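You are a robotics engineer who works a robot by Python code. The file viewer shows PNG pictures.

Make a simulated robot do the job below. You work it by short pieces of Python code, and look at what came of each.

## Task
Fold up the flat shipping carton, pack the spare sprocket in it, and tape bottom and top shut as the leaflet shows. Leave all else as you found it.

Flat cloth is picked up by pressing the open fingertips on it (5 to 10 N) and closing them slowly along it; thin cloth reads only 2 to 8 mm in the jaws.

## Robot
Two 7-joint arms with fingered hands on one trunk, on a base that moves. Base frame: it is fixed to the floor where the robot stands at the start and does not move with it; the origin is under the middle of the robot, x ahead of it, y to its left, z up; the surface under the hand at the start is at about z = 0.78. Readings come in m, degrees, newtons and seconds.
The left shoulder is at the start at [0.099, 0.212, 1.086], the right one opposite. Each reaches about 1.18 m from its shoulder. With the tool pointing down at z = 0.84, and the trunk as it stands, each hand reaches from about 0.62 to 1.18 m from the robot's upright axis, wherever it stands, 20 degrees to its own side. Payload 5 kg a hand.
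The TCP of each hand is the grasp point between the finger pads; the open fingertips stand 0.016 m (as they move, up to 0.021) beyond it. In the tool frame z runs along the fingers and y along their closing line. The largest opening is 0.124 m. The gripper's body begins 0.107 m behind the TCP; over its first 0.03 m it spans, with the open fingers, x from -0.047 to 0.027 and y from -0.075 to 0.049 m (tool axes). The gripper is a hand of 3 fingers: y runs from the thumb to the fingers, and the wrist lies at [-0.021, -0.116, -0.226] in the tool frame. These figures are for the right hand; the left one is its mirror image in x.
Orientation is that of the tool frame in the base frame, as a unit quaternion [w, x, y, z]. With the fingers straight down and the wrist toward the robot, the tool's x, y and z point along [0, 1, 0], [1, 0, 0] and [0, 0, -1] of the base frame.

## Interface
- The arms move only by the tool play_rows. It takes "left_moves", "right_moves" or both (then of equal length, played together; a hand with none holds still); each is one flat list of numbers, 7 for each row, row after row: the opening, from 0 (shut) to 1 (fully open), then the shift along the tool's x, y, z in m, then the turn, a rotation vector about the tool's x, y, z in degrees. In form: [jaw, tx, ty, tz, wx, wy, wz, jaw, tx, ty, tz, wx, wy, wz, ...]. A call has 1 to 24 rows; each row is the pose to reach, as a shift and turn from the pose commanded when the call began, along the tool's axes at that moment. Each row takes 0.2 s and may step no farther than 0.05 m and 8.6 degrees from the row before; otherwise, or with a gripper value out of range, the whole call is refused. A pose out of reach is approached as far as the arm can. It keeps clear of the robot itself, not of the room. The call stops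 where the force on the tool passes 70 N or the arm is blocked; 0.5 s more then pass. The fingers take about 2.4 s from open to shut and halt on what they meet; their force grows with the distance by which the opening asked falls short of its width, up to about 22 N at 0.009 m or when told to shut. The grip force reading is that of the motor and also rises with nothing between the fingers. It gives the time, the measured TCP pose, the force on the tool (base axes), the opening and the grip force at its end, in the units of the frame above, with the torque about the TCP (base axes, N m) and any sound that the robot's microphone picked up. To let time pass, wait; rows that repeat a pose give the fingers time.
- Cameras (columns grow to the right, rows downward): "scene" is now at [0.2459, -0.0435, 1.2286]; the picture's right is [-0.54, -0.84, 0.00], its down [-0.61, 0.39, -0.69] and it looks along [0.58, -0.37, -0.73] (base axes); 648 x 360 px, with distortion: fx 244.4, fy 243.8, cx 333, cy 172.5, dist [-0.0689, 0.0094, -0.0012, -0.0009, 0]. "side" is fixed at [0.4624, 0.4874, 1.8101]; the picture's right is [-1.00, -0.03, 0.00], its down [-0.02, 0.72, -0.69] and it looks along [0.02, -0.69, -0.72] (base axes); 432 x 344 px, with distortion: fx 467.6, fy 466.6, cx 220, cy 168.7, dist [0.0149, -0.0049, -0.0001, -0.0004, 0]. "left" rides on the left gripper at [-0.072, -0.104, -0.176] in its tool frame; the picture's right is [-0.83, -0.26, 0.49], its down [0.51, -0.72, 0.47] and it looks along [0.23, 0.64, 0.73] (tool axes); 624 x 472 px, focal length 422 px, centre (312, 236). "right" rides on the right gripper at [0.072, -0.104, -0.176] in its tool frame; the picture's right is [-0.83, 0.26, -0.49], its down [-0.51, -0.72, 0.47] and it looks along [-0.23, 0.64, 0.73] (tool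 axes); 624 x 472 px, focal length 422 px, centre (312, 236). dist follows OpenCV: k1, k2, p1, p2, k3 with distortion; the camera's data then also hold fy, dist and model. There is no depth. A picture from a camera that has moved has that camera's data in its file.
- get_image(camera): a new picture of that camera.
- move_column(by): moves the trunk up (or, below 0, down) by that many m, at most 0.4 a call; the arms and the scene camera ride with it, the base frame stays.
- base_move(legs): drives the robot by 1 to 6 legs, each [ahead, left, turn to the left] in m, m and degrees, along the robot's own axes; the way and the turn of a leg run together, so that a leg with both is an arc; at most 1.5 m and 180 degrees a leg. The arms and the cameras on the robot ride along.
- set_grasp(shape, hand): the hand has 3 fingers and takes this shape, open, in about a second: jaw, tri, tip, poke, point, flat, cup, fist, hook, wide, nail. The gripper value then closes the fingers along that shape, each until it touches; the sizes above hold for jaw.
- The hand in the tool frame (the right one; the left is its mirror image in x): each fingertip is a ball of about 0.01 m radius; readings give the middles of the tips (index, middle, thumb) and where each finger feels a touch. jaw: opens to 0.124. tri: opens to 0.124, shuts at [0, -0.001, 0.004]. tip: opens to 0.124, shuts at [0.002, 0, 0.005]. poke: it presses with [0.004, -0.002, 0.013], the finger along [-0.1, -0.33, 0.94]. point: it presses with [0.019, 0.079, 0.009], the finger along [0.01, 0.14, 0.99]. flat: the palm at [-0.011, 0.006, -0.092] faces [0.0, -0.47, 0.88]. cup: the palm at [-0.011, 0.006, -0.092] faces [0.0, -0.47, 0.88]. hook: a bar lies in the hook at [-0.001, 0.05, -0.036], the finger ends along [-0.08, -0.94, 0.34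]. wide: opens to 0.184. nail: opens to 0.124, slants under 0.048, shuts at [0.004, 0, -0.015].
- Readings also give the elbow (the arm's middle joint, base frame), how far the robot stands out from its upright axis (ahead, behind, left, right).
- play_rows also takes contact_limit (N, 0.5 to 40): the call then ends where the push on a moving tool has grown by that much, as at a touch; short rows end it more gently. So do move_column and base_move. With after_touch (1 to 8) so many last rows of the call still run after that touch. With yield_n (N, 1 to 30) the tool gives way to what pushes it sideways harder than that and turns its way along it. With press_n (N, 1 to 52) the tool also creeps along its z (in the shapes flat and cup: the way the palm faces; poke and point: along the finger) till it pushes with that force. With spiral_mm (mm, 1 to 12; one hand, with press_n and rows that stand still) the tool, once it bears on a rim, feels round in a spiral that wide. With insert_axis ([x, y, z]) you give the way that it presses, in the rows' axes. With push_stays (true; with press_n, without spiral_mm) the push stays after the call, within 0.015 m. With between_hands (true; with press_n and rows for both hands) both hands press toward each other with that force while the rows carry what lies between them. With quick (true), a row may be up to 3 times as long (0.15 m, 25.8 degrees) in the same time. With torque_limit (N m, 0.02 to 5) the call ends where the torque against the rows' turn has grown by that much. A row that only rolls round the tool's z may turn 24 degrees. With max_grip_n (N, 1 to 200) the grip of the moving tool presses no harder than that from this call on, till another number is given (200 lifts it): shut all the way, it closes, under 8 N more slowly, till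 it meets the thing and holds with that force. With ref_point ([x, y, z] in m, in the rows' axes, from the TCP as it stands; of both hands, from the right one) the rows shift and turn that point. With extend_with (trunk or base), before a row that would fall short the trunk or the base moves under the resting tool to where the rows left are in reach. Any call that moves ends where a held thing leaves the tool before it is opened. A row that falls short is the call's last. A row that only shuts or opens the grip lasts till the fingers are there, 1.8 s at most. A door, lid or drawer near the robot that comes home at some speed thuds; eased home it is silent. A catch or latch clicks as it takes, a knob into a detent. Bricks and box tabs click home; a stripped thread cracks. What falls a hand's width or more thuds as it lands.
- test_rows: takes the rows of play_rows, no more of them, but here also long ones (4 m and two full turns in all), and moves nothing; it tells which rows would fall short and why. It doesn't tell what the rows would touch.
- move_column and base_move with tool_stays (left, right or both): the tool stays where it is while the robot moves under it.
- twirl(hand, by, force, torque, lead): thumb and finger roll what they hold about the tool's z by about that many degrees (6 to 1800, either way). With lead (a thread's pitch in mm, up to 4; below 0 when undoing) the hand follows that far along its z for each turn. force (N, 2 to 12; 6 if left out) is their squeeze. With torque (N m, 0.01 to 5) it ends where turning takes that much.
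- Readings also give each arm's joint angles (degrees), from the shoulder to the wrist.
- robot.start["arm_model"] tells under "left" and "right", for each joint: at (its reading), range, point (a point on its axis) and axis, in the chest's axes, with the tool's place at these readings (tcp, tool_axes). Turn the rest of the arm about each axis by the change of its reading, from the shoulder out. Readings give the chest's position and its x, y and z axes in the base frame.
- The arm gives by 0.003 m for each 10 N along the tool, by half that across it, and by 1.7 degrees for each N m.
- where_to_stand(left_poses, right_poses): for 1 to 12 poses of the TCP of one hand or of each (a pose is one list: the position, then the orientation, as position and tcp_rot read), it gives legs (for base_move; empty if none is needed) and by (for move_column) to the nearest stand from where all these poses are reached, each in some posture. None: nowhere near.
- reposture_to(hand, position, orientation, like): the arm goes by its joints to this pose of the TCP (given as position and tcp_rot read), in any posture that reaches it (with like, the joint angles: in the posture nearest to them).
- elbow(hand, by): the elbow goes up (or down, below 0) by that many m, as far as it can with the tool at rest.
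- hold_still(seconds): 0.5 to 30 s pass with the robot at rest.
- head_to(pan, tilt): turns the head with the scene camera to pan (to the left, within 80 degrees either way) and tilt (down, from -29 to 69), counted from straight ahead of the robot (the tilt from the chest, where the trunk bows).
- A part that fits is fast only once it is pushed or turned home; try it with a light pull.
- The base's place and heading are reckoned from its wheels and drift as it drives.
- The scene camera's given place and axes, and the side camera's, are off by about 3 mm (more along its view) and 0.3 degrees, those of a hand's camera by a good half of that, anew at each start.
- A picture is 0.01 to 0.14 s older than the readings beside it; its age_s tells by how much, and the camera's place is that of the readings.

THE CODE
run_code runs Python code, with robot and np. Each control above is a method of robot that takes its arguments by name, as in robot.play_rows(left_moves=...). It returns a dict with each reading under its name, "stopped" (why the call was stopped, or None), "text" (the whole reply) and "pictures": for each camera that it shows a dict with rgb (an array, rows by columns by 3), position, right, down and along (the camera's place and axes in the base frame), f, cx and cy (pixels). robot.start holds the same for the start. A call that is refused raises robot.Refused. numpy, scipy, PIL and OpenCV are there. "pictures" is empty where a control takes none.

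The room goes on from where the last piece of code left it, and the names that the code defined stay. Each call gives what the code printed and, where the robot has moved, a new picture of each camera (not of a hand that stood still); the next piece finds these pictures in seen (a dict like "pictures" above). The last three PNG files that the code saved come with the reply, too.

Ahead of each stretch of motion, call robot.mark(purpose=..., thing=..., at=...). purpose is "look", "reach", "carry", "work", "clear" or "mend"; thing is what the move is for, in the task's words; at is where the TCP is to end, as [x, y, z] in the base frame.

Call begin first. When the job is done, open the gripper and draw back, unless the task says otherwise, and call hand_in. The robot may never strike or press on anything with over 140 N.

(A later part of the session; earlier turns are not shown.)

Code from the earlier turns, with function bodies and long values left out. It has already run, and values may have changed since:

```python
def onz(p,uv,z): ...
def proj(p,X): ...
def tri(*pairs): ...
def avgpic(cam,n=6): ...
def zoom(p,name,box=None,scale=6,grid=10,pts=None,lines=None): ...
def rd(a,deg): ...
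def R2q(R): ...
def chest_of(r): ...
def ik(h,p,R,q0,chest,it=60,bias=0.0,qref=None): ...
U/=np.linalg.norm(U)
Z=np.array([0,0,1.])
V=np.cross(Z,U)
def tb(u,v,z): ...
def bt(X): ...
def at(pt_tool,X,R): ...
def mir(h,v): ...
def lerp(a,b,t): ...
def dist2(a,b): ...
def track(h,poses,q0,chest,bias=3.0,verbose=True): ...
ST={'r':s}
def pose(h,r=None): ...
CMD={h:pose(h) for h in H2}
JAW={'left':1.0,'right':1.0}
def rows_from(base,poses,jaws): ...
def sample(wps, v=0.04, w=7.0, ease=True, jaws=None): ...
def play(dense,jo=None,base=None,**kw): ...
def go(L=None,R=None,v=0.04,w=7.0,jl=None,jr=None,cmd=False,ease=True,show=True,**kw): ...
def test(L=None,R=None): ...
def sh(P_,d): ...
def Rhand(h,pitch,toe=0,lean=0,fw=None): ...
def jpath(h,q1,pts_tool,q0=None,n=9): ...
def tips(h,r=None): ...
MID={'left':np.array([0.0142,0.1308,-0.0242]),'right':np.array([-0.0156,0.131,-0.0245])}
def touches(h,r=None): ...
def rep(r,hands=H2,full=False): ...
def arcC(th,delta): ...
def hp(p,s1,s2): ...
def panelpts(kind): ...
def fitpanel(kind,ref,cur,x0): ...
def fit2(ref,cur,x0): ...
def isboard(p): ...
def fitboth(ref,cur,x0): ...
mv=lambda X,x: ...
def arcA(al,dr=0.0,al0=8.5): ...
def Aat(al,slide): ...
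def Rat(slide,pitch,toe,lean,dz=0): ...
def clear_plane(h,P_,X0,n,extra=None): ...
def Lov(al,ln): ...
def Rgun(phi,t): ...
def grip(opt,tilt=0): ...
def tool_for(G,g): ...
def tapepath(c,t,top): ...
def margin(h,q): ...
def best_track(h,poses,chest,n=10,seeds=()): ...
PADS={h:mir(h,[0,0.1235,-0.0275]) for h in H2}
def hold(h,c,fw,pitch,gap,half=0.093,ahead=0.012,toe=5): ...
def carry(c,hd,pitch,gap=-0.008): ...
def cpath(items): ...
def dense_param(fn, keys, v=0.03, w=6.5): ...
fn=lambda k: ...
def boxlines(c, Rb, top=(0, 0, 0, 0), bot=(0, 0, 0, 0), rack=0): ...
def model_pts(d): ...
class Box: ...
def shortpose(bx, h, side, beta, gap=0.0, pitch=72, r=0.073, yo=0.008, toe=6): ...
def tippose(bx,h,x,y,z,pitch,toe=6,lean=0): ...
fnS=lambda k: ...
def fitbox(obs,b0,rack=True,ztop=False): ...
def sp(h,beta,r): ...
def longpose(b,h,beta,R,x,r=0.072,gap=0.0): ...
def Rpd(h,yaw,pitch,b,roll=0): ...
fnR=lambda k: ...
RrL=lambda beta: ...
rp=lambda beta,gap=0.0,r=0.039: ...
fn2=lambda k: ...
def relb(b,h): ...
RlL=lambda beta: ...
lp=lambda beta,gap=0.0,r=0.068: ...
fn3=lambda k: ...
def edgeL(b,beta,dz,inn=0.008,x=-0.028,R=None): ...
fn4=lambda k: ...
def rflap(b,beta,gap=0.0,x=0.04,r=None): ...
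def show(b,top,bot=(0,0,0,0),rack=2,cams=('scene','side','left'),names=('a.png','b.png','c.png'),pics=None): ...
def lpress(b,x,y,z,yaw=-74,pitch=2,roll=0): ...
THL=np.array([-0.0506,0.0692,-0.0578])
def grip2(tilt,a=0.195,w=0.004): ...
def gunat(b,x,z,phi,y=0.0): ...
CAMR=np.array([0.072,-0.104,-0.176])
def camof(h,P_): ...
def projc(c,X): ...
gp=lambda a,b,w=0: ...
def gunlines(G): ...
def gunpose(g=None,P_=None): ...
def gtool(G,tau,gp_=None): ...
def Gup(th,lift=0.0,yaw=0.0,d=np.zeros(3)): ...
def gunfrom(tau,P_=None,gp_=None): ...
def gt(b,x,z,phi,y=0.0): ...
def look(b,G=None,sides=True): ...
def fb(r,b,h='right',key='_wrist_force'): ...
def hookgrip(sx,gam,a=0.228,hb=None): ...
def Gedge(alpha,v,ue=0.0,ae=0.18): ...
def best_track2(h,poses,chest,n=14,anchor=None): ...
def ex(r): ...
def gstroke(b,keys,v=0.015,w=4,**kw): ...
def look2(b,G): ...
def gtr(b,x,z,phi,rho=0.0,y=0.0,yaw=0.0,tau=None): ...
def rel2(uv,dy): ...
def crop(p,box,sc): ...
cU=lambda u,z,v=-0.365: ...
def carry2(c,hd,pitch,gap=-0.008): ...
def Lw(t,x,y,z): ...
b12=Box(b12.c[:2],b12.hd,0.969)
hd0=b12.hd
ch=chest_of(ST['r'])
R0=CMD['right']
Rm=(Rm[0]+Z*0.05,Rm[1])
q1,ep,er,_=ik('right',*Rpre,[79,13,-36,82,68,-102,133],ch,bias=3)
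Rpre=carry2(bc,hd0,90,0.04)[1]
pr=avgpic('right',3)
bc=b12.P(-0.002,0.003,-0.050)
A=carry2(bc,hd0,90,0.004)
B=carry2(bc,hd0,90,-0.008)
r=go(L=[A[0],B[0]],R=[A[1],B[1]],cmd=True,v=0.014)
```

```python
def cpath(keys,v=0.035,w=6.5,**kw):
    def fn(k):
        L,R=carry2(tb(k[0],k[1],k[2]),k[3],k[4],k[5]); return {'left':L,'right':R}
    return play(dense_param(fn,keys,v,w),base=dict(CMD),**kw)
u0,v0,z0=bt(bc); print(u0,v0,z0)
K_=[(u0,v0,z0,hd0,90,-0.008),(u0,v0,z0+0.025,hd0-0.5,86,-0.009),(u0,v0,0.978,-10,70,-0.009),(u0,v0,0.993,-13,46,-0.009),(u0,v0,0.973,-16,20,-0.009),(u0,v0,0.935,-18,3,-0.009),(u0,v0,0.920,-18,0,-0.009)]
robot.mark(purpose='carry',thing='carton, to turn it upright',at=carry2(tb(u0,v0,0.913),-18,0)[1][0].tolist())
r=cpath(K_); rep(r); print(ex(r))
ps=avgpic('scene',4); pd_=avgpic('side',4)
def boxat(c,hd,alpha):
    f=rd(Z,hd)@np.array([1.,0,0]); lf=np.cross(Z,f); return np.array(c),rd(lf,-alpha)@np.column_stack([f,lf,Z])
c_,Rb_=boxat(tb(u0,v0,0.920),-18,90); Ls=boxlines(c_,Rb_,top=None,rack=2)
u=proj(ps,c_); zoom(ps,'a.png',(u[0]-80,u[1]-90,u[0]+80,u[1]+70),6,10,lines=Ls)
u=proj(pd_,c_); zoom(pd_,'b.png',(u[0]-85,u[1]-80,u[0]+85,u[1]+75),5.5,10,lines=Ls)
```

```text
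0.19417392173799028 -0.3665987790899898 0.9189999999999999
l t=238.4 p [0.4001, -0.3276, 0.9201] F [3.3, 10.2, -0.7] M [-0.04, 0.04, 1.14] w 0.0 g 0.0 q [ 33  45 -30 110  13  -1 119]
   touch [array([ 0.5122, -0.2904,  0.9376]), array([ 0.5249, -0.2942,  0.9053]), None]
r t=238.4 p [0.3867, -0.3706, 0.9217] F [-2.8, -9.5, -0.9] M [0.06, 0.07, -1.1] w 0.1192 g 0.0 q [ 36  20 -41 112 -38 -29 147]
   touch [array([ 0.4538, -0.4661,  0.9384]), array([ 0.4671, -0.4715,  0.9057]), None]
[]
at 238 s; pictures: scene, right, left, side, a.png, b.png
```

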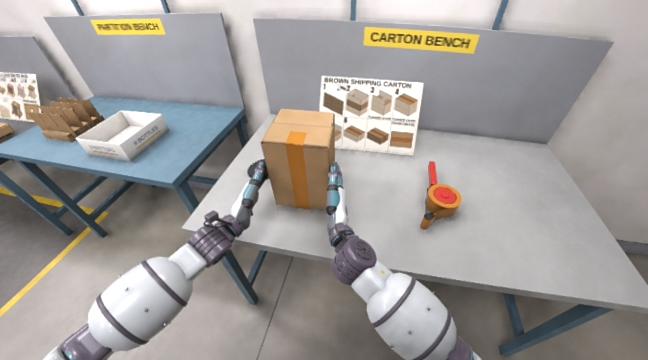

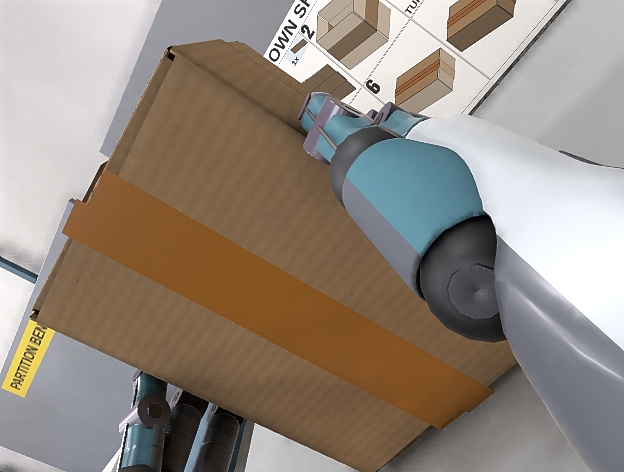

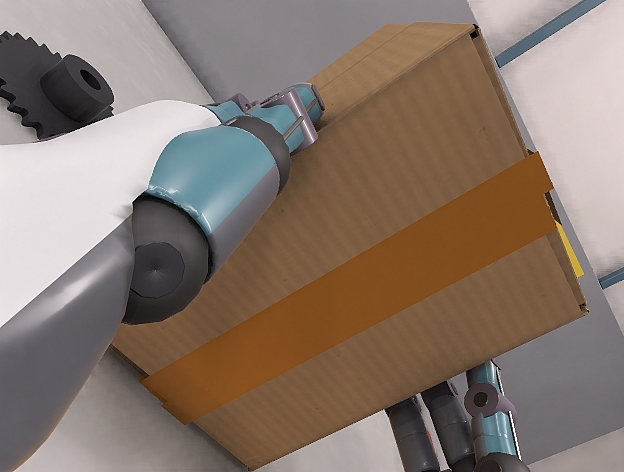

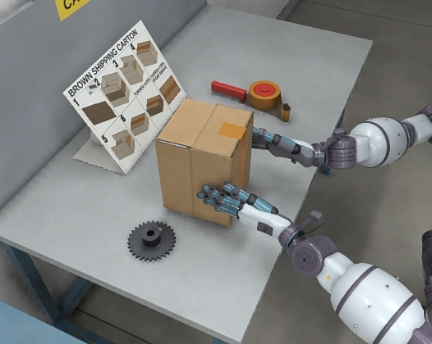

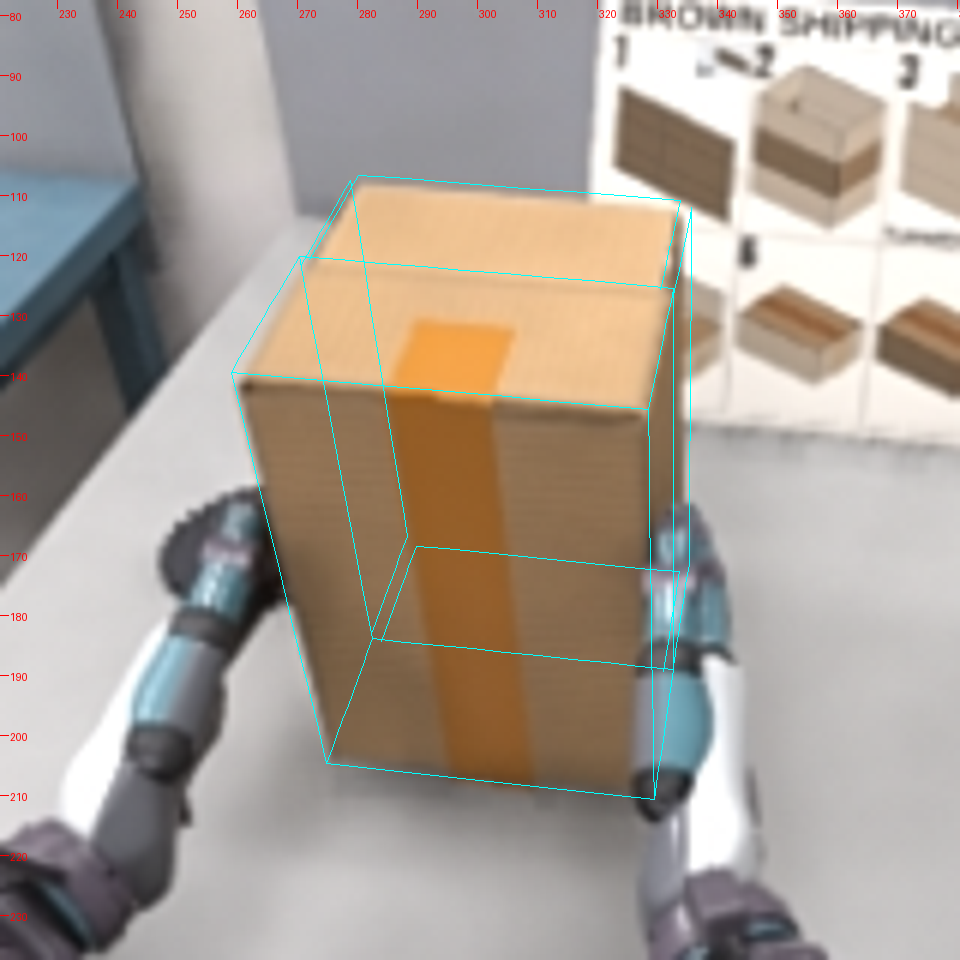

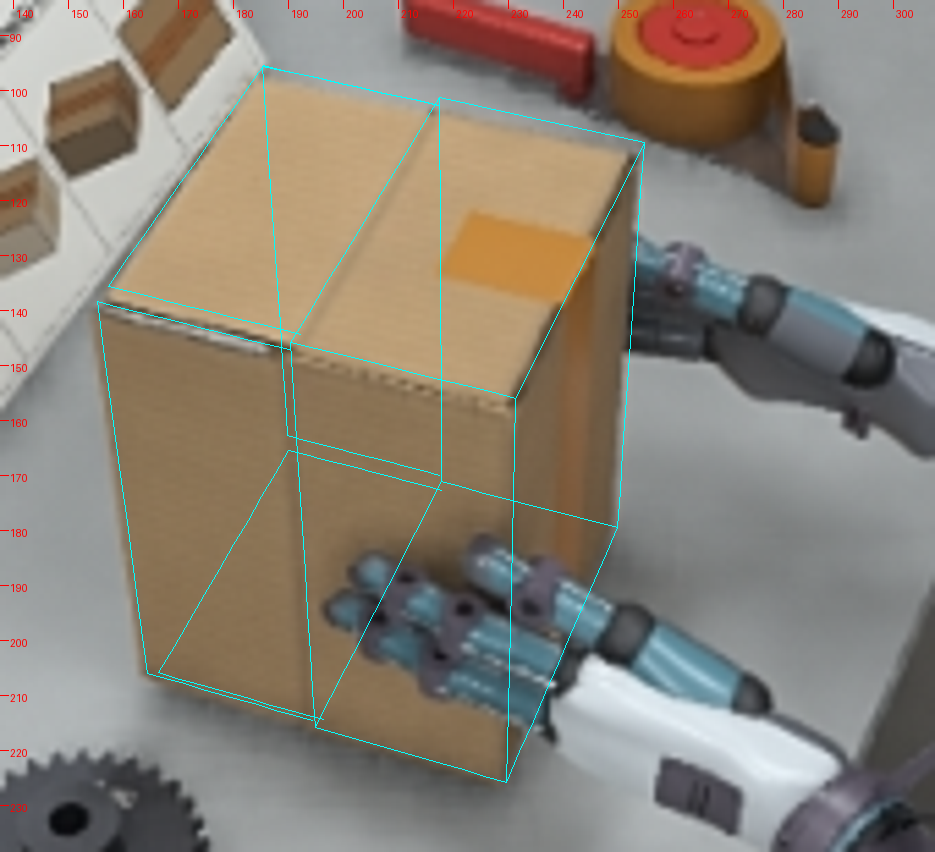

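```python
def carry3(c,hd,pitch,gap,toe=5):
    f=rd(Z,hd)@np.array([1.,0,0]); return hold('left',c,f,pitch,gap,toe=toe),hold('right',c,f,pitch,gap,toe=toe)
def cpath(keys,v=0.035,w=6.5,**kw):
    def fn(k):
        L,R=carry3(tb(k[0],k[1],k[2]),k[3],k[4],k[5],k[6]); return {'left':L,'right':R}
    return play(dense_param(fn,keys,v,w),base=dict(CMD),**kw)
r=cpath([(u0,v0,0.920,-18,0,-0.009,5),(u0,v0,0.9135,-18,0,-0.008,5)],v=0.004); print(r['left_wrist_force'],r['right_wrist_force'])
robot.mark(purpose='reach',thing='carton, for the second quarter turn',at=carry3(tb(u0,v0,0.913),-18,105,-0.009,8)[1][0].tolist())
r=cpath([(u0,v0,0.9135,-18,0,-0.008,5),(u0,v0,0.9135,-18,3,0.012,5),(u0,v0,0.9135,-18,25,0.03,6),(u0-0.004,v0,0.913,-18,90,0.03,8),(u0-0.004,v0,0.913,-18,105,0.022,8)],v=0.04,w=7.5); rep(r); print(ex(r))
ps=avgpic('scene',4); pd_=avgpic('side',4); pl=avgpic('left',2); pr=avgpic('right',2)
c_,Rb_=boxat(tb(u0,v0,0.913),-18,90); Ls=boxlines(c_,Rb_,top=None,rack=0)
u=proj(ps,c_); zoom(ps,'a.png',(u[0]-80,u[1]-90,u[0]+80,u[1]+70),6,10,lines=Ls)
zoom(pl,'b.png',None,1.5,40,lines=Ls); zoom(pr,'c.png',None,1.5,40,lines=Ls)
```

```text
[2.8, 9.5, 0.3] [-3.6, -9.5, 2.2]
l t=243.5 p [0.5136, -0.3311, 1.0047] F [-0.3, 0.5, 0.2] M [0.0, -0.01, 0.0] w 0.1191 g 0.1 q [101  39 -72  67 112 -94 117]
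r t=243.5 p [0.4814, -0.4365, 1.0036] F [-0.6, 0.7, -0.1] M [-0.01, 0.02, 0.01] w 0.0 g 0.1 q [ 81  20 -40  80  82 -99 146]
[]
at 243 s; pictures: scene, right, left, side, a.png, b.png, c.png
```

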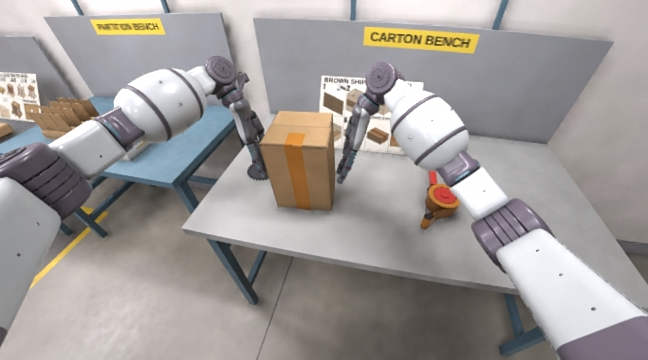

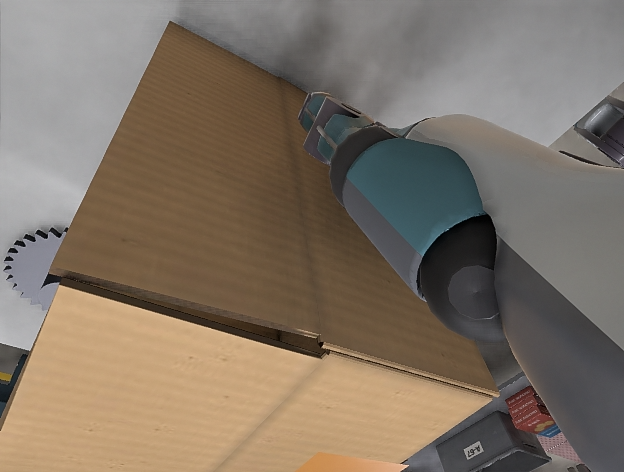

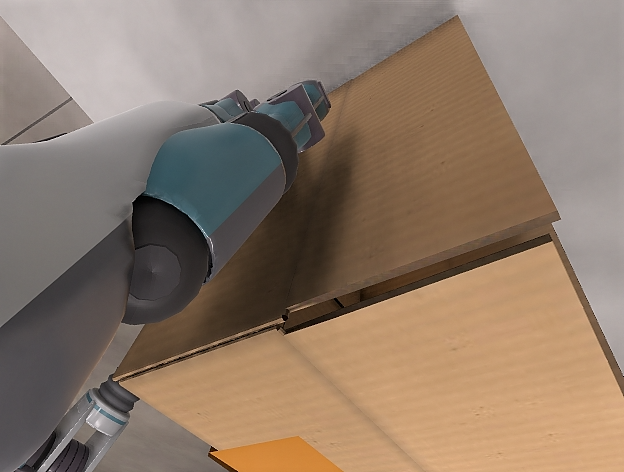

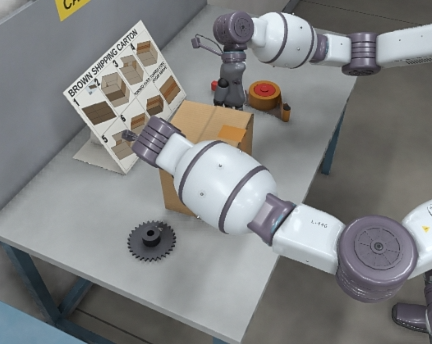

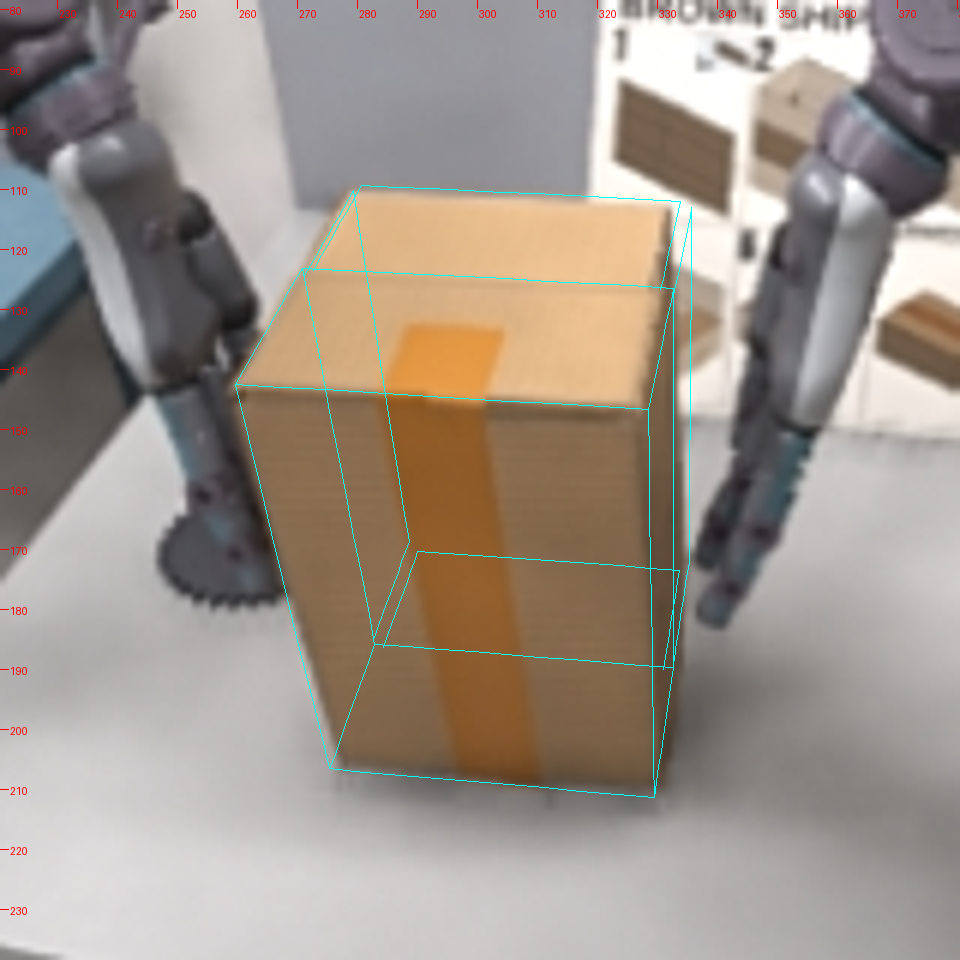

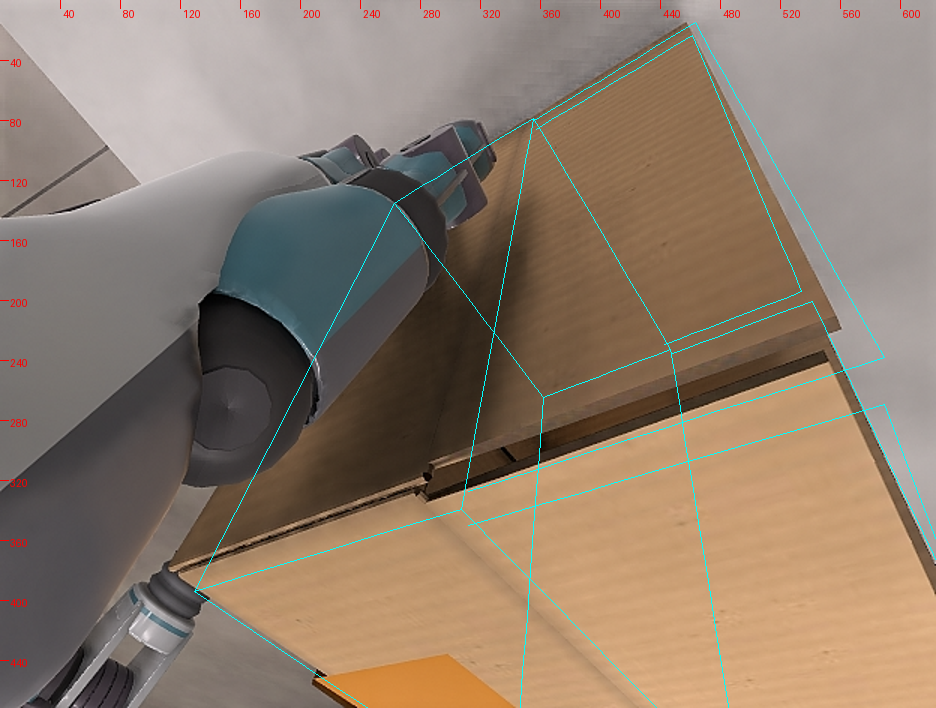

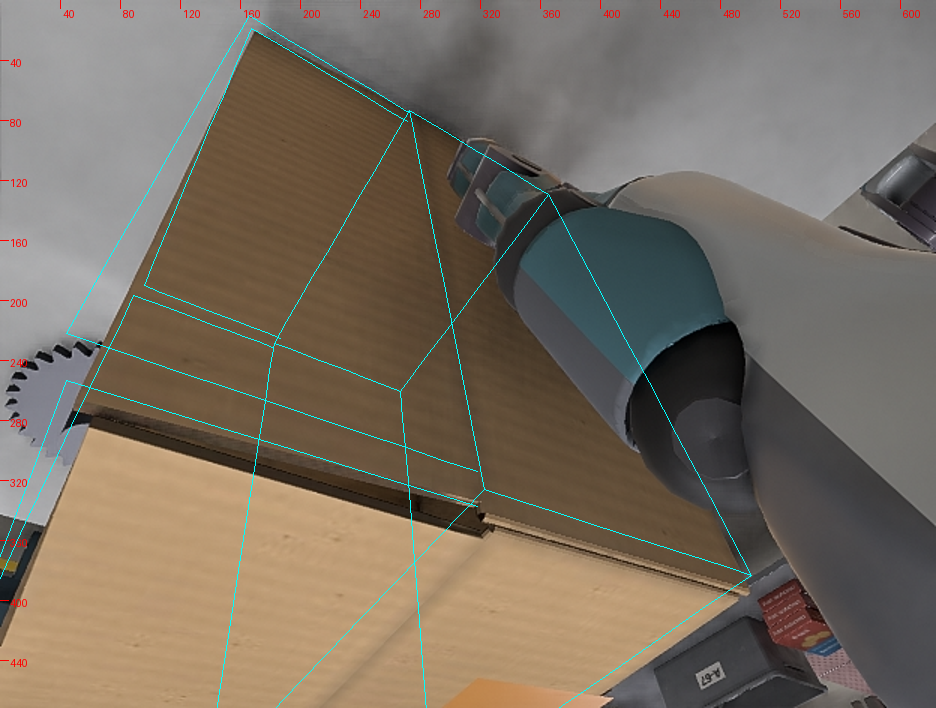

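```python
v1=v0+0.002; u1=u0-0.005
r=cpath([(u0-0.004,v0,0.913,-18,105,0.022,8),(u1,v1,0.913,-19,105,0.004,8),(u1,v1,0.913,-19,105,-0.0085,8)],v=0.014); rep(r)
fl_,fr_=np.linalg.norm(r['left_wrist_force']),np.linalg.norm(r['right_wrist_force'])
if min(fl_,fr_)>4 and max(fl_,fr_)<16:
    robot.mark(purpose='carry',thing='carton, to turn it upright',at=carry3(tb(0.178,v1,0.83),-21.4,15,-0.009,8)[1][0].tolist())
    r=cpath([(u1,v1,0.913,-19,105,-0.0085,8),(u1,v1,0.933,-19,100,-0.009,8),(u1,v1,0.943,-19.5,83,-0.009,8),(0.185,v1,0.932,-20,60,-0.009,8),(0.18,v1,0.896,-21,35,-0.009,8),(0.178,v1,0.856,-21.4,18,-0.009,8),(0.178,v1,0.837,-21.4,15,-0.009,8)]); rep(r); print(ex(r))
b13=Box(tb(0.178,v1,0)[:2],-21.4,0.78+0.104)
ps=avgpic('scene',4); pd_=avgpic('side',4)
Ls=boxlines(b13.P(0,0,-0.0505+0.007),np.column_stack([b13.x,b13.y,Z]),bot=None)
u=proj(ps,b13.P(0,0,0)); zoom(ps,'a.png',(u[0]-80,u[1]-80,u[0]+80,u[1]+70),6,10,lines=Ls)
u=proj(pd_,b13.P(0,0,0)); zoom(pd_,'b.png',(u[0]-85,u[1]-80,u[0]+85,u[1]+75),5.5,10,lines=Ls)
```

```text
l t=244.8 p [0.5071, -0.3545, 1.0026] F [3.6, 7.5, 1.0] M [0.81, -0.3, -0.19] w 0.0001 g 0.1 q [102  37 -74  68 112 -93 118]
   touch [array([ 0.5204, -0.2873,  0.9007]), array([ 0.4866, -0.2771,  0.8954]), array([ 0.567 , -0.2999,  0.9474])]
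r t=244.8 p [0.4875, -0.4064, 1.0031] F [-2.2, -6.1, 1.1] M [-0.78, 0.24, 0.18] w 0.0 g 0.1 q [ 82  17 -41  79  80 -98 149]
   touch [array([ 0.4572, -0.4632,  0.9027]), array([ 0.4247, -0.4538,  0.8967]), None]
l t=248.6 p [0.3911, -0.307, 0.8616] F [3.4, 9.3, -0.2] M [0.23, -0.19, 0.98] w 0.1192 g 0.0 q [ 48  58 -53 106  47   1 105]
   touch [array([ 0.5068, -0.2833,  0.8507]), array([ 0.512 , -0.2865,  0.8176]), None]
r t=248.6 p [0.3701, -0.3631, 0.8602] F [-3.5, -10.0, -1.4] M [-0.26, 0.25, -0.98] w 0.1188 g 0.1 q [ 38  24 -47 113 -24 -39 148]
   touch [array([ 0.4404, -0.4588,  0.8492]), array([ 0.4444, -0.4613,  0.8168]), None]
[]
at 249 s; pictures: scene, right, left, side, a.png, b.png
```

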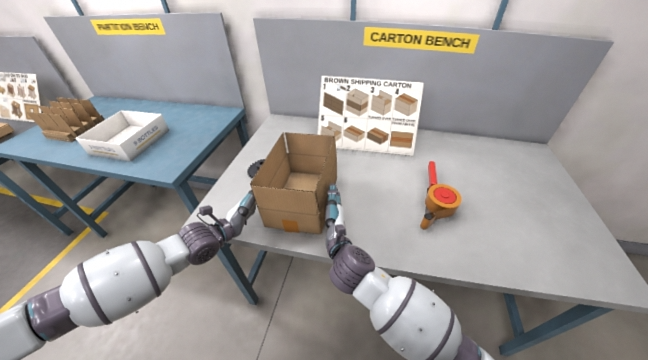

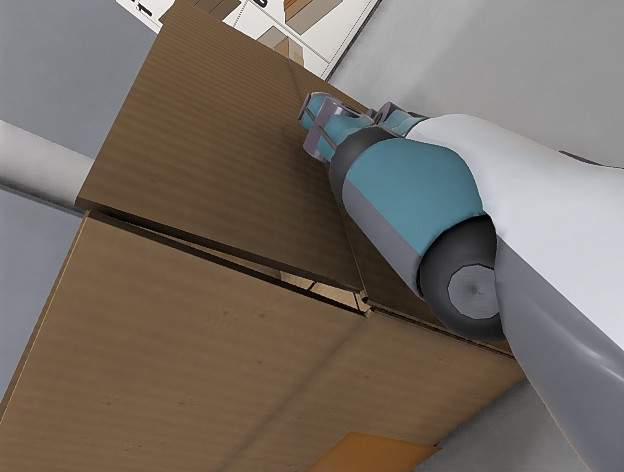

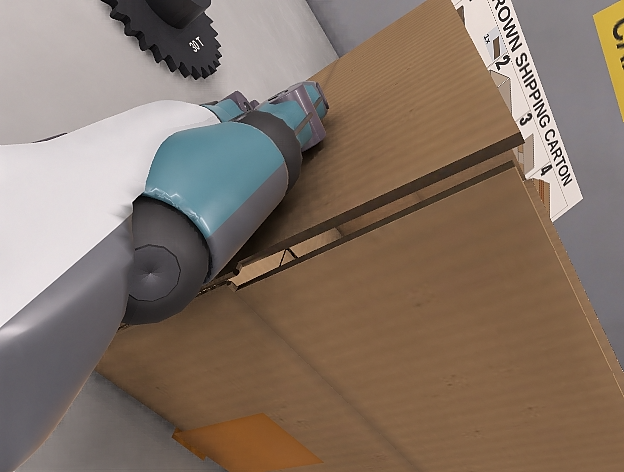

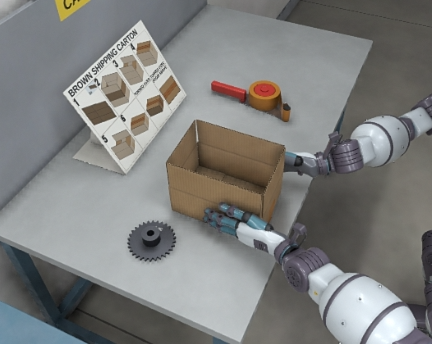

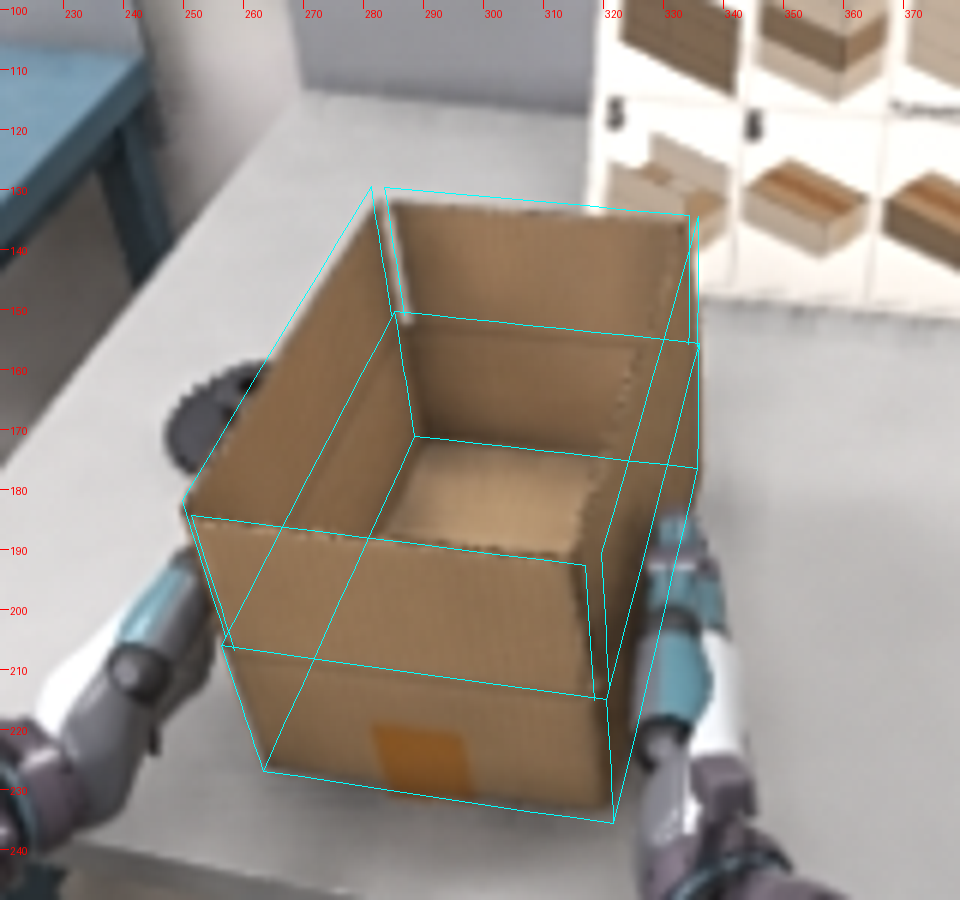

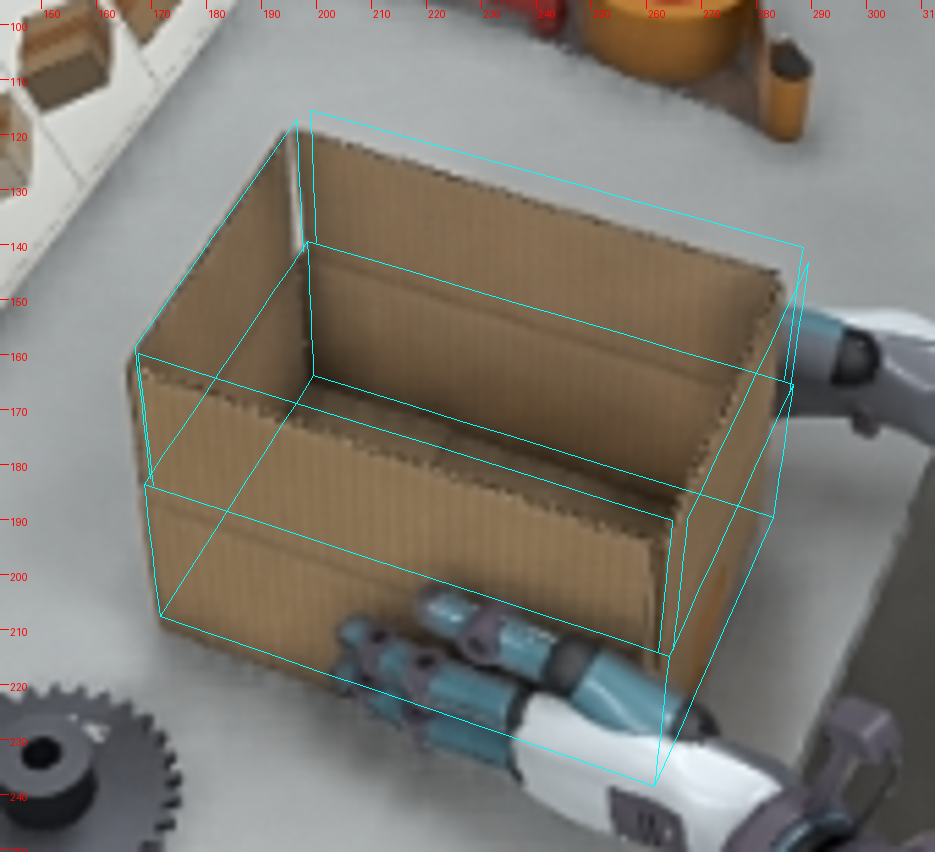

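```python
r=cpath([(0.178,v1,0.837,-21.4,15,-0.009,8),(0.178,v1,0.8305,-21.4,15,-0.008,8)],v=0.004); print(r['left_wrist_force'],r['right_wrist_force'])
robot.mark(purpose='clear',thing='carton',at=carry3(tb(0.178,v1,0.87),-21.4,25,0.05,8)[1][0].tolist())
A=carry3(tb(0.178,v1,0.831),-21.4,15,0.012,8); B=carry3(tb(0.172,v1,0.86),-21.4,20,0.04,8)
Lb=at(PADS['left'],tb(0.21,-0.17,0.91),Rhand('left',38,14,0,U))
r=go(L=[A[0],B[0],Lb],R=[A[1],B[1],carry3(tb(0.16,v1,0.89),-21.4,22,0.045,8)[1]],cmd=True,v=0.035); print(ex(r))
ps=avgpic('scene',4); pd_=avgpic('side',4); pl=avgpic('left',3)
u=proj(pd_,tb(0.316,-0.165,0.8)); zoom(pd_,'b.png',(u[0]-35,u[1]-30,u[0]+35,u[1]+30),13,5)
zoom(pl,'c.png',None,1.7,40,pts=[tb(0.316,-0.165,0.812)])
```

```text
[0.9, 8.2, 3.0] [-3.4, -8.1, -0.2]
l t=252.7 p [0.4611, -0.2192, 0.977] F [0.3, 0.8, -0.7] M [-0.03, -0.03, 0.0] w 0.1191 g 0.0 q [ 137   61 -146  100   25   21  174]
r t=252.7 p [0.3362, -0.4016, 0.9266] F [-0.2, -0.4, 0.7] M [0.02, 0.01, 0.02] w 0.119 g 0.0 q [ 41  33 -46 125  -8 -48 146]
[]
at 253 s; pictures: scene, right, left, side, b.png, c.png
```

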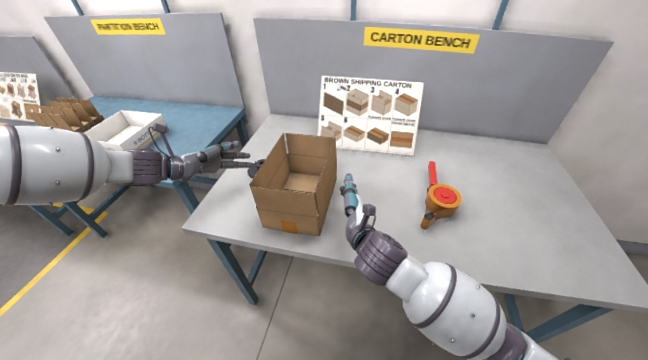

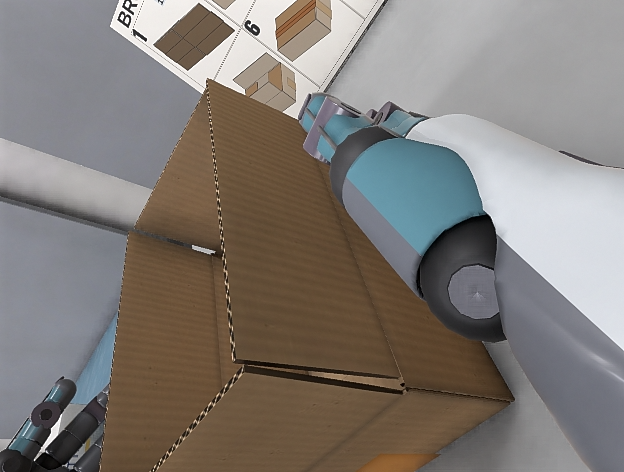

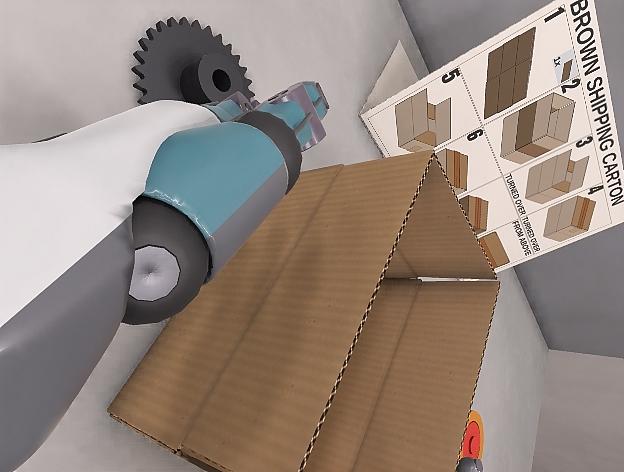

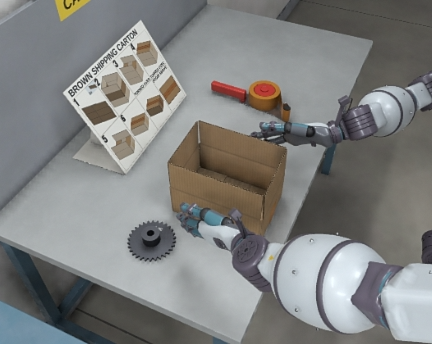

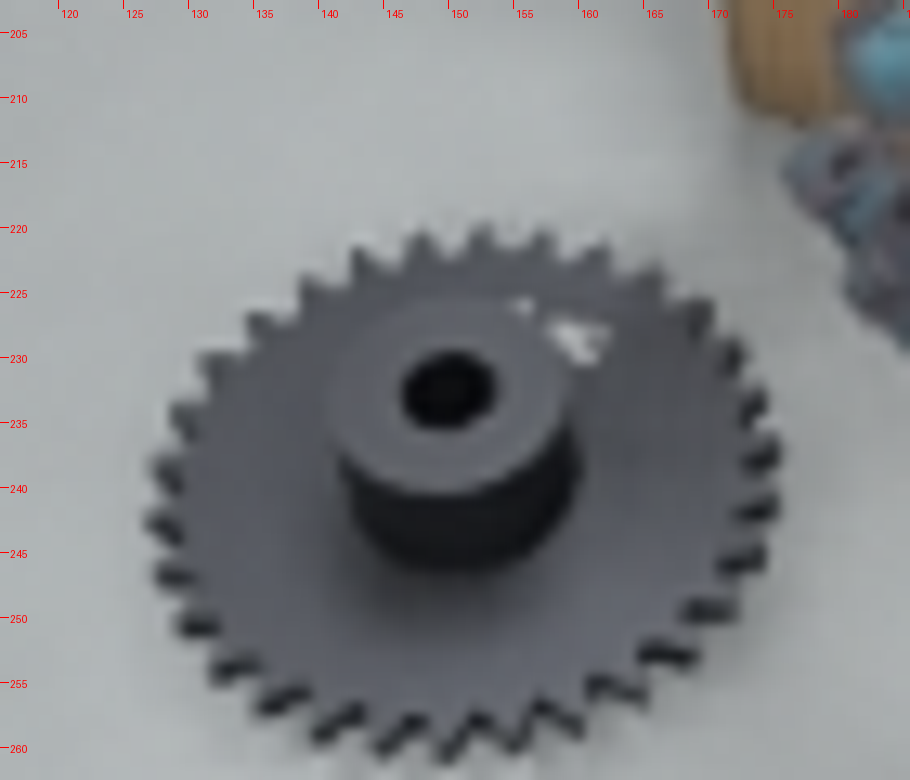

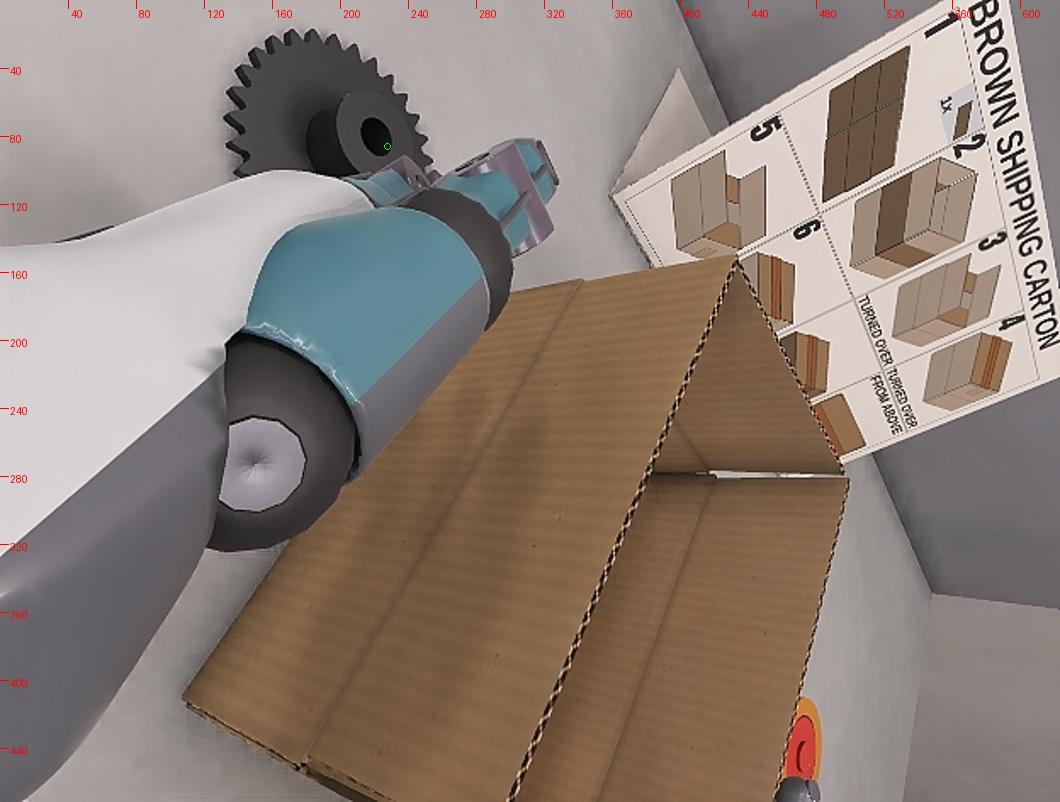

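```python
zoom(pl,'c.png',(110,0,300,130),5.5,10)
H,e=tri((pl,(220.7,79.6)),(pd_,(150.0,232.4))); print(H,bt(H),e)
for z in (0.810,0.815,0.82): print(z,np.round(bt(onz(pl,(220.7,79.6),z)),4),np.round(bt(onz(pd_,(150,232.4),z)),4))
print('hub dia',np.linalg.norm(onz(pd_,(140.8,233.5),0.815)-onz(pd_,(159.2,231.5),0.815)),'disc',np.linalg.norm(onz(pd_,(126.5,243),0.787)-onz(pd_,(175.5,237),0.787)), bt(onz(pd_,(151,240),0.787)))
pr=avgpic('right',3)
obs=[(pl,(107,413),(-0.133,0.093,-0.103)),(pl,(343,164),(0.133,0.093,0)),(pl,(177,452),(-0.133,0.093,0)),(pl,(419,278),(0.130,-0.090,0)),(pr,(513,401),(-0.133,-0.093,-0.103)),(pr,(407,388),(-0.133,-0.093,0)),(pr,(216,253),(0.13,0.09,0))]
b14=fitbox(obs,b13,ztop=True)
def Rdown(yaw,b=None):
    y=rd(Z,yaw)@(U if b is None else b.x); return np.column_stack([np.cross(y,-Z),y,-Z])
ch=chest_of(ST['r']); qL=np.array(ST['r']['left_joint angles'])
SP=np.array([H[0],H[1],0.806]); 
path=[(SP+Z*0.12,Rdown(-20)),(SP,Rdown(-20)),(SP+Z*0.21,Rdown(-20)),(b14.P(0.02,0,0.13),Rdown(0,b14)),(b14.P(0.02,0,-0.07),Rdown(0,b14))]
o=track('left',path,qL,ch); test(L=path)
res=best_track2('left',path,ch,n=6); print([(x[0],x[1],x[2][0]) for x in res])
```

```text
[ 0.6648 -0.2247  0.8151] [ 0.3128 -0.1574  0.8151] [1.45, 0.49]
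0.81 [ 0.3159 -0.1577  0.81  ] [ 0.3161 -0.1617  0.81  ]
0.815 [ 0.3116 -0.1564  0.815 ] [ 0.3139 -0.1587  0.815 ]
0.82 [ 0.3073 -0.1552  0.82  ] [ 0.3116 -0.1557  0.82  ]
hub dia 0.047554343942200816 disc 0.1285577710028825 [ 0.3121 -0.1548  0.787 ]
[  0.4621  -0.3607 -23.415   -1.2501   0.8817] [ 0.1737 -0.358 ] res [-2.4 -0.6 -1.6 -0.7 -1.7  0.2 -1.7  3.2  2.7 -1.6 -1.2 -2.5 -4.9 -3.4]
l [ 132.   34. -140.   67.  -42.   25.  157.] err 0.011 elbow [-0.18 -0.07  1.35] wrist [ 0.21 -0.1   1.15]
l [ 118.   33. -132.   60.  -46.   22.  154.] err 0.000 elbow [-0.17 -0.07  1.26] wrist [ 0.21 -0.1   1.03]
l [ 133.   39. -127.   69.  -59.   36.  167.] err 0.000 elbow [-0.21 -0.04  1.36] wrist [ 0.21 -0.1   1.24]
l [ 146.   32. -145.   90.  -34.   18.  170.] err 0.161 elbow [-0.21 -0.08  1.45] wrist [ 0.14 -0.22  1.22]
l [ 127.   29. -145.   85.  -36.    3.  170.] err 0.156 elbow [-0.16 -0.09  1.32] wrist [ 0.13 -0.23  1.01]
left hand would fall short: row 4, 5 (row 4: joint 3, 7 at its end (1 is at the shoulder); short by 0.186 m and 16.0 degrees; another posture of the arm reaches the last pose; with extend_with the robot looks for a place from which the rows are in reach)
left fingertips at the last pose, as now bent (base frame): [[0.581, -0.43, 0.841], [0.605, -0.407, 0.835], [0.522, -0.443, 0.87]]
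[(0.0, -39, array([104,  43, -84,  67,  87, -48,  -7])), (0.081, -2, array([  80,   30,  -31,   67, -125,   72,  164]))]
at 253 s; pictures: scene, side, c.png
```

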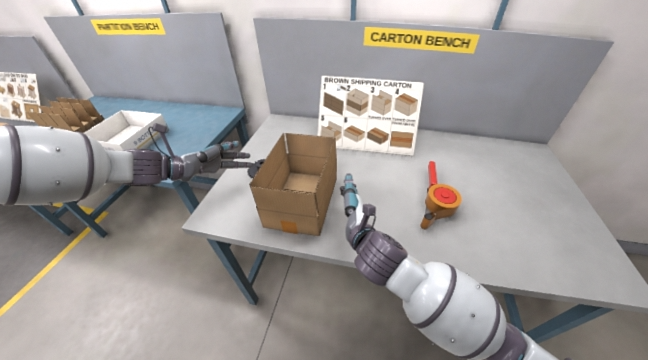

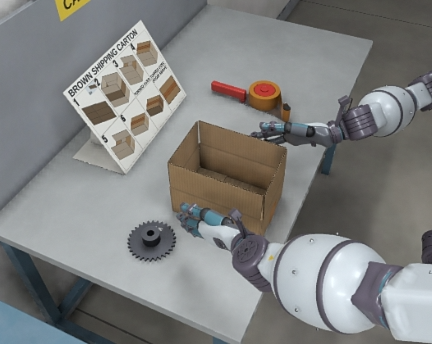

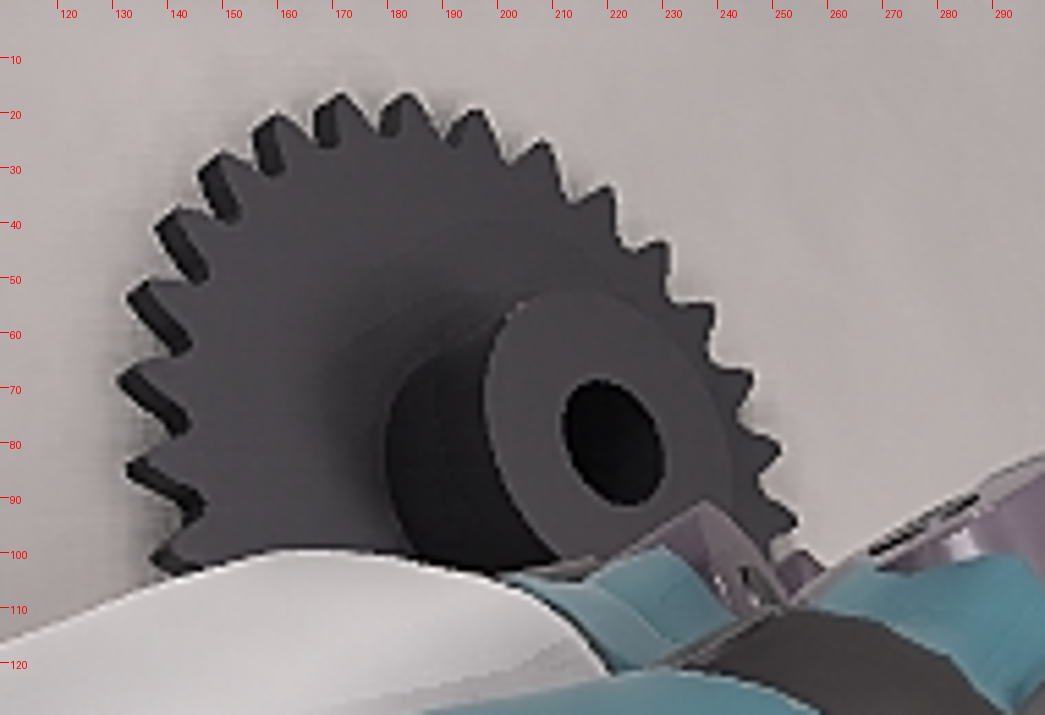

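```python
SP=tb(0.3122,-0.156,0.806); PRE=(SP+Z*0.13+V*0.01,Rdown(-20))
for like in ([104,43,-84,67,87,-48,-7],[75,35,-40,68,70,-65,-5]):
    q1,ep,er,_=ik('left',*PRE,like,ch,bias=0); print(np.round(q1),ep,er)
    jpath('left',q1,[np.zeros(3),MID['left'],THL,np.array([-0.072,-0.104,-0.176])])
```

```text
[105.  43. -84.  66.  88. -49.  -8.] 3.66835206541594e-07 6.127104843866577e-05
0.00 [array([ 0.12, -0.23,  0.98]), array([ 0.21, -0.17,  0.89]), array([ 0.19, -0.15,  0.98]), array([ 0.05, -0.08,  1.12])] wrist [-0.03 -0.04  1.06] elb [-0.36  0.07  1.33]
0.12 [array([ 0.19, -0.21,  0.99]), array([ 0.29, -0.14,  0.94]), array([ 0.25, -0.15,  1.03]), array([ 0.08, -0.11,  1.14])] wrist [ 0.02 -0.05  1.08] elb [-0.34  0.06  1.32]
0.25 [array([ 0.24, -0.2 ,  0.99]), array([ 0.35, -0.11,  0.99]), array([ 0.3 , -0.14,  1.06]), array([ 0.11, -0.13,  1.15])] wrist [ 0.06 -0.06  1.1 ] elb [-0.32  0.05  1.31]
0.38 [array([ 0.29, -0.18,  0.99]), array([ 0.39, -0.1 ,  1.02]), array([ 0.34, -0.14,  1.08]), array([ 0.14, -0.16,  1.15])] wrist [ 0.09 -0.07  1.12] elb [-0.3   0.04  1.29]
0.50 [array([ 0.32, -0.16,  0.99]), array([ 0.42, -0.09,  1.03]), array([ 0.37, -0.15,  1.08]), array([ 0.17, -0.17,  1.15])] wrist [ 0.12 -0.08  1.13] elb [-0.28  0.03  1.28]
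0.62 [array([ 0.33, -0.14,  0.98]), array([ 0.45, -0.09,  1.03]), array([ 0.39, -0.16,  1.07]), array([ 0.19, -0.19,  1.14])] wrist [ 0.15 -0.09  1.15] elb [-0.26  0.02  1.26]
0.75 [array([ 0.34, -0.14,  0.96]), array([ 0.46, -0.11,  1.01]), array([ 0.39, -0.17,  1.04]), array([ 0.2 , -0.19,  1.13])] wrist [ 0.17 -0.09  1.16] elb [-0.25  0.01  1.24]
0.88 [array([ 0.33, -0.14,  0.95]), array([ 0.46, -0.14,  0.99]), array([ 0.39, -0.19,  1.02]), array([ 0.2 , -0.19,  1.12])] wrist [ 0.19 -0.09  1.16] elb [-0.24 -0.01  1.22]
1.00 [array([ 0.31, -0.15,  0.94]), array([ 0.44, -0.18,  0.96]), array([ 0.36, -0.22,  0.99]), array([ 0.19, -0.18,  1.11])] wrist [ 0.21 -0.09  1.16] elb [-0.23 -0.02  1.2 ]
[ 85.  35. -43.  67.  64. -67. -14.] 0.0001226858051017835 0.027732891027332635
0.00 [array([ 0.12, -0.23,  0.98]), array([ 0.21, -0.17,  0.89]), array([ 0.19, -0.15,  0.98]), array([ 0.05, -0.08,  1.12])] wrist [-0.03 -0.04  1.06] elb [-0.36  0.07  1.33]
0.12 [array([ 0.2 , -0.24,  1.  ]), array([ 0.31, -0.17,  0.96]), array([ 0.27, -0.17,  1.05]), array([ 0.09, -0.13,  1.15])] wrist [ 0.03 -0.07  1.09] elb [-0.33  0.05  1.31]
0.25 [array([ 0.27, -0.24,  1.02]), array([ 0.38, -0.17,  1.03]), array([ 0.32, -0.2 ,  1.1 ]), array([ 0.13, -0.18,  1.17])] wrist [ 0.08 -0.1   1.12] elb [-0.3   0.04  1.29]
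0.38 [array([ 0.33, -0.24,  1.04]), array([ 0.43, -0.17,  1.08]), array([ 0.37, -0.22,  1.13]), array([ 0.16, -0.22,  1.18])] wrist [ 0.12 -0.13  1.15] elb [-0.27  0.03  1.26]
0.50 [array([ 0.36, -0.22,  1.05]), array([ 0.47, -0.16,  1.11]), array([ 0.4 , -0.23,  1.14]), array([ 0.2 , -0.25,  1.18])] wrist [ 0.16 -0.15  1.17] elb [-0.25  0.01  1.23]
0.62 [array([ 0.38, -0.2 ,  1.04]), array([ 0.49, -0.16,  1.1 ]), array([ 0.42, -0.23,  1.13]), array([ 0.22, -0.25,  1.17])] wrist [ 0.18 -0.16  1.19] elb [-0.24 -0.01  1.2 ]
0.75 [array([ 0.38, -0.18,  1.01]), array([ 0.49, -0.16,  1.07]), array([ 0.43, -0.22,  1.09]), array([ 0.23, -0.24,  1.16])] wrist [ 0.2  -0.15  1.19] elb [-0.23 -0.03  1.16]
0.88 [array([ 0.35, -0.16,  0.98]), array([ 0.48, -0.16,  1.02]), array([ 0.41, -0.22,  1.05]), array([ 0.22, -0.22,  1.14])] wrist [ 0.21 -0.12  1.19] elb [-0.22 -0.04  1.12]
1.00 [array([ 0.31, -0.15,  0.94]), array([ 0.44, -0.18,  0.96]), array([ 0.36, -0.22,  0.99]), array([ 0.19, -0.18,  1.11])] wrist [ 0.21 -0.09  1.16] elb [-0.22 -0.06  1.08]
at 253 s; pictures: none, as the robot has not moved
```

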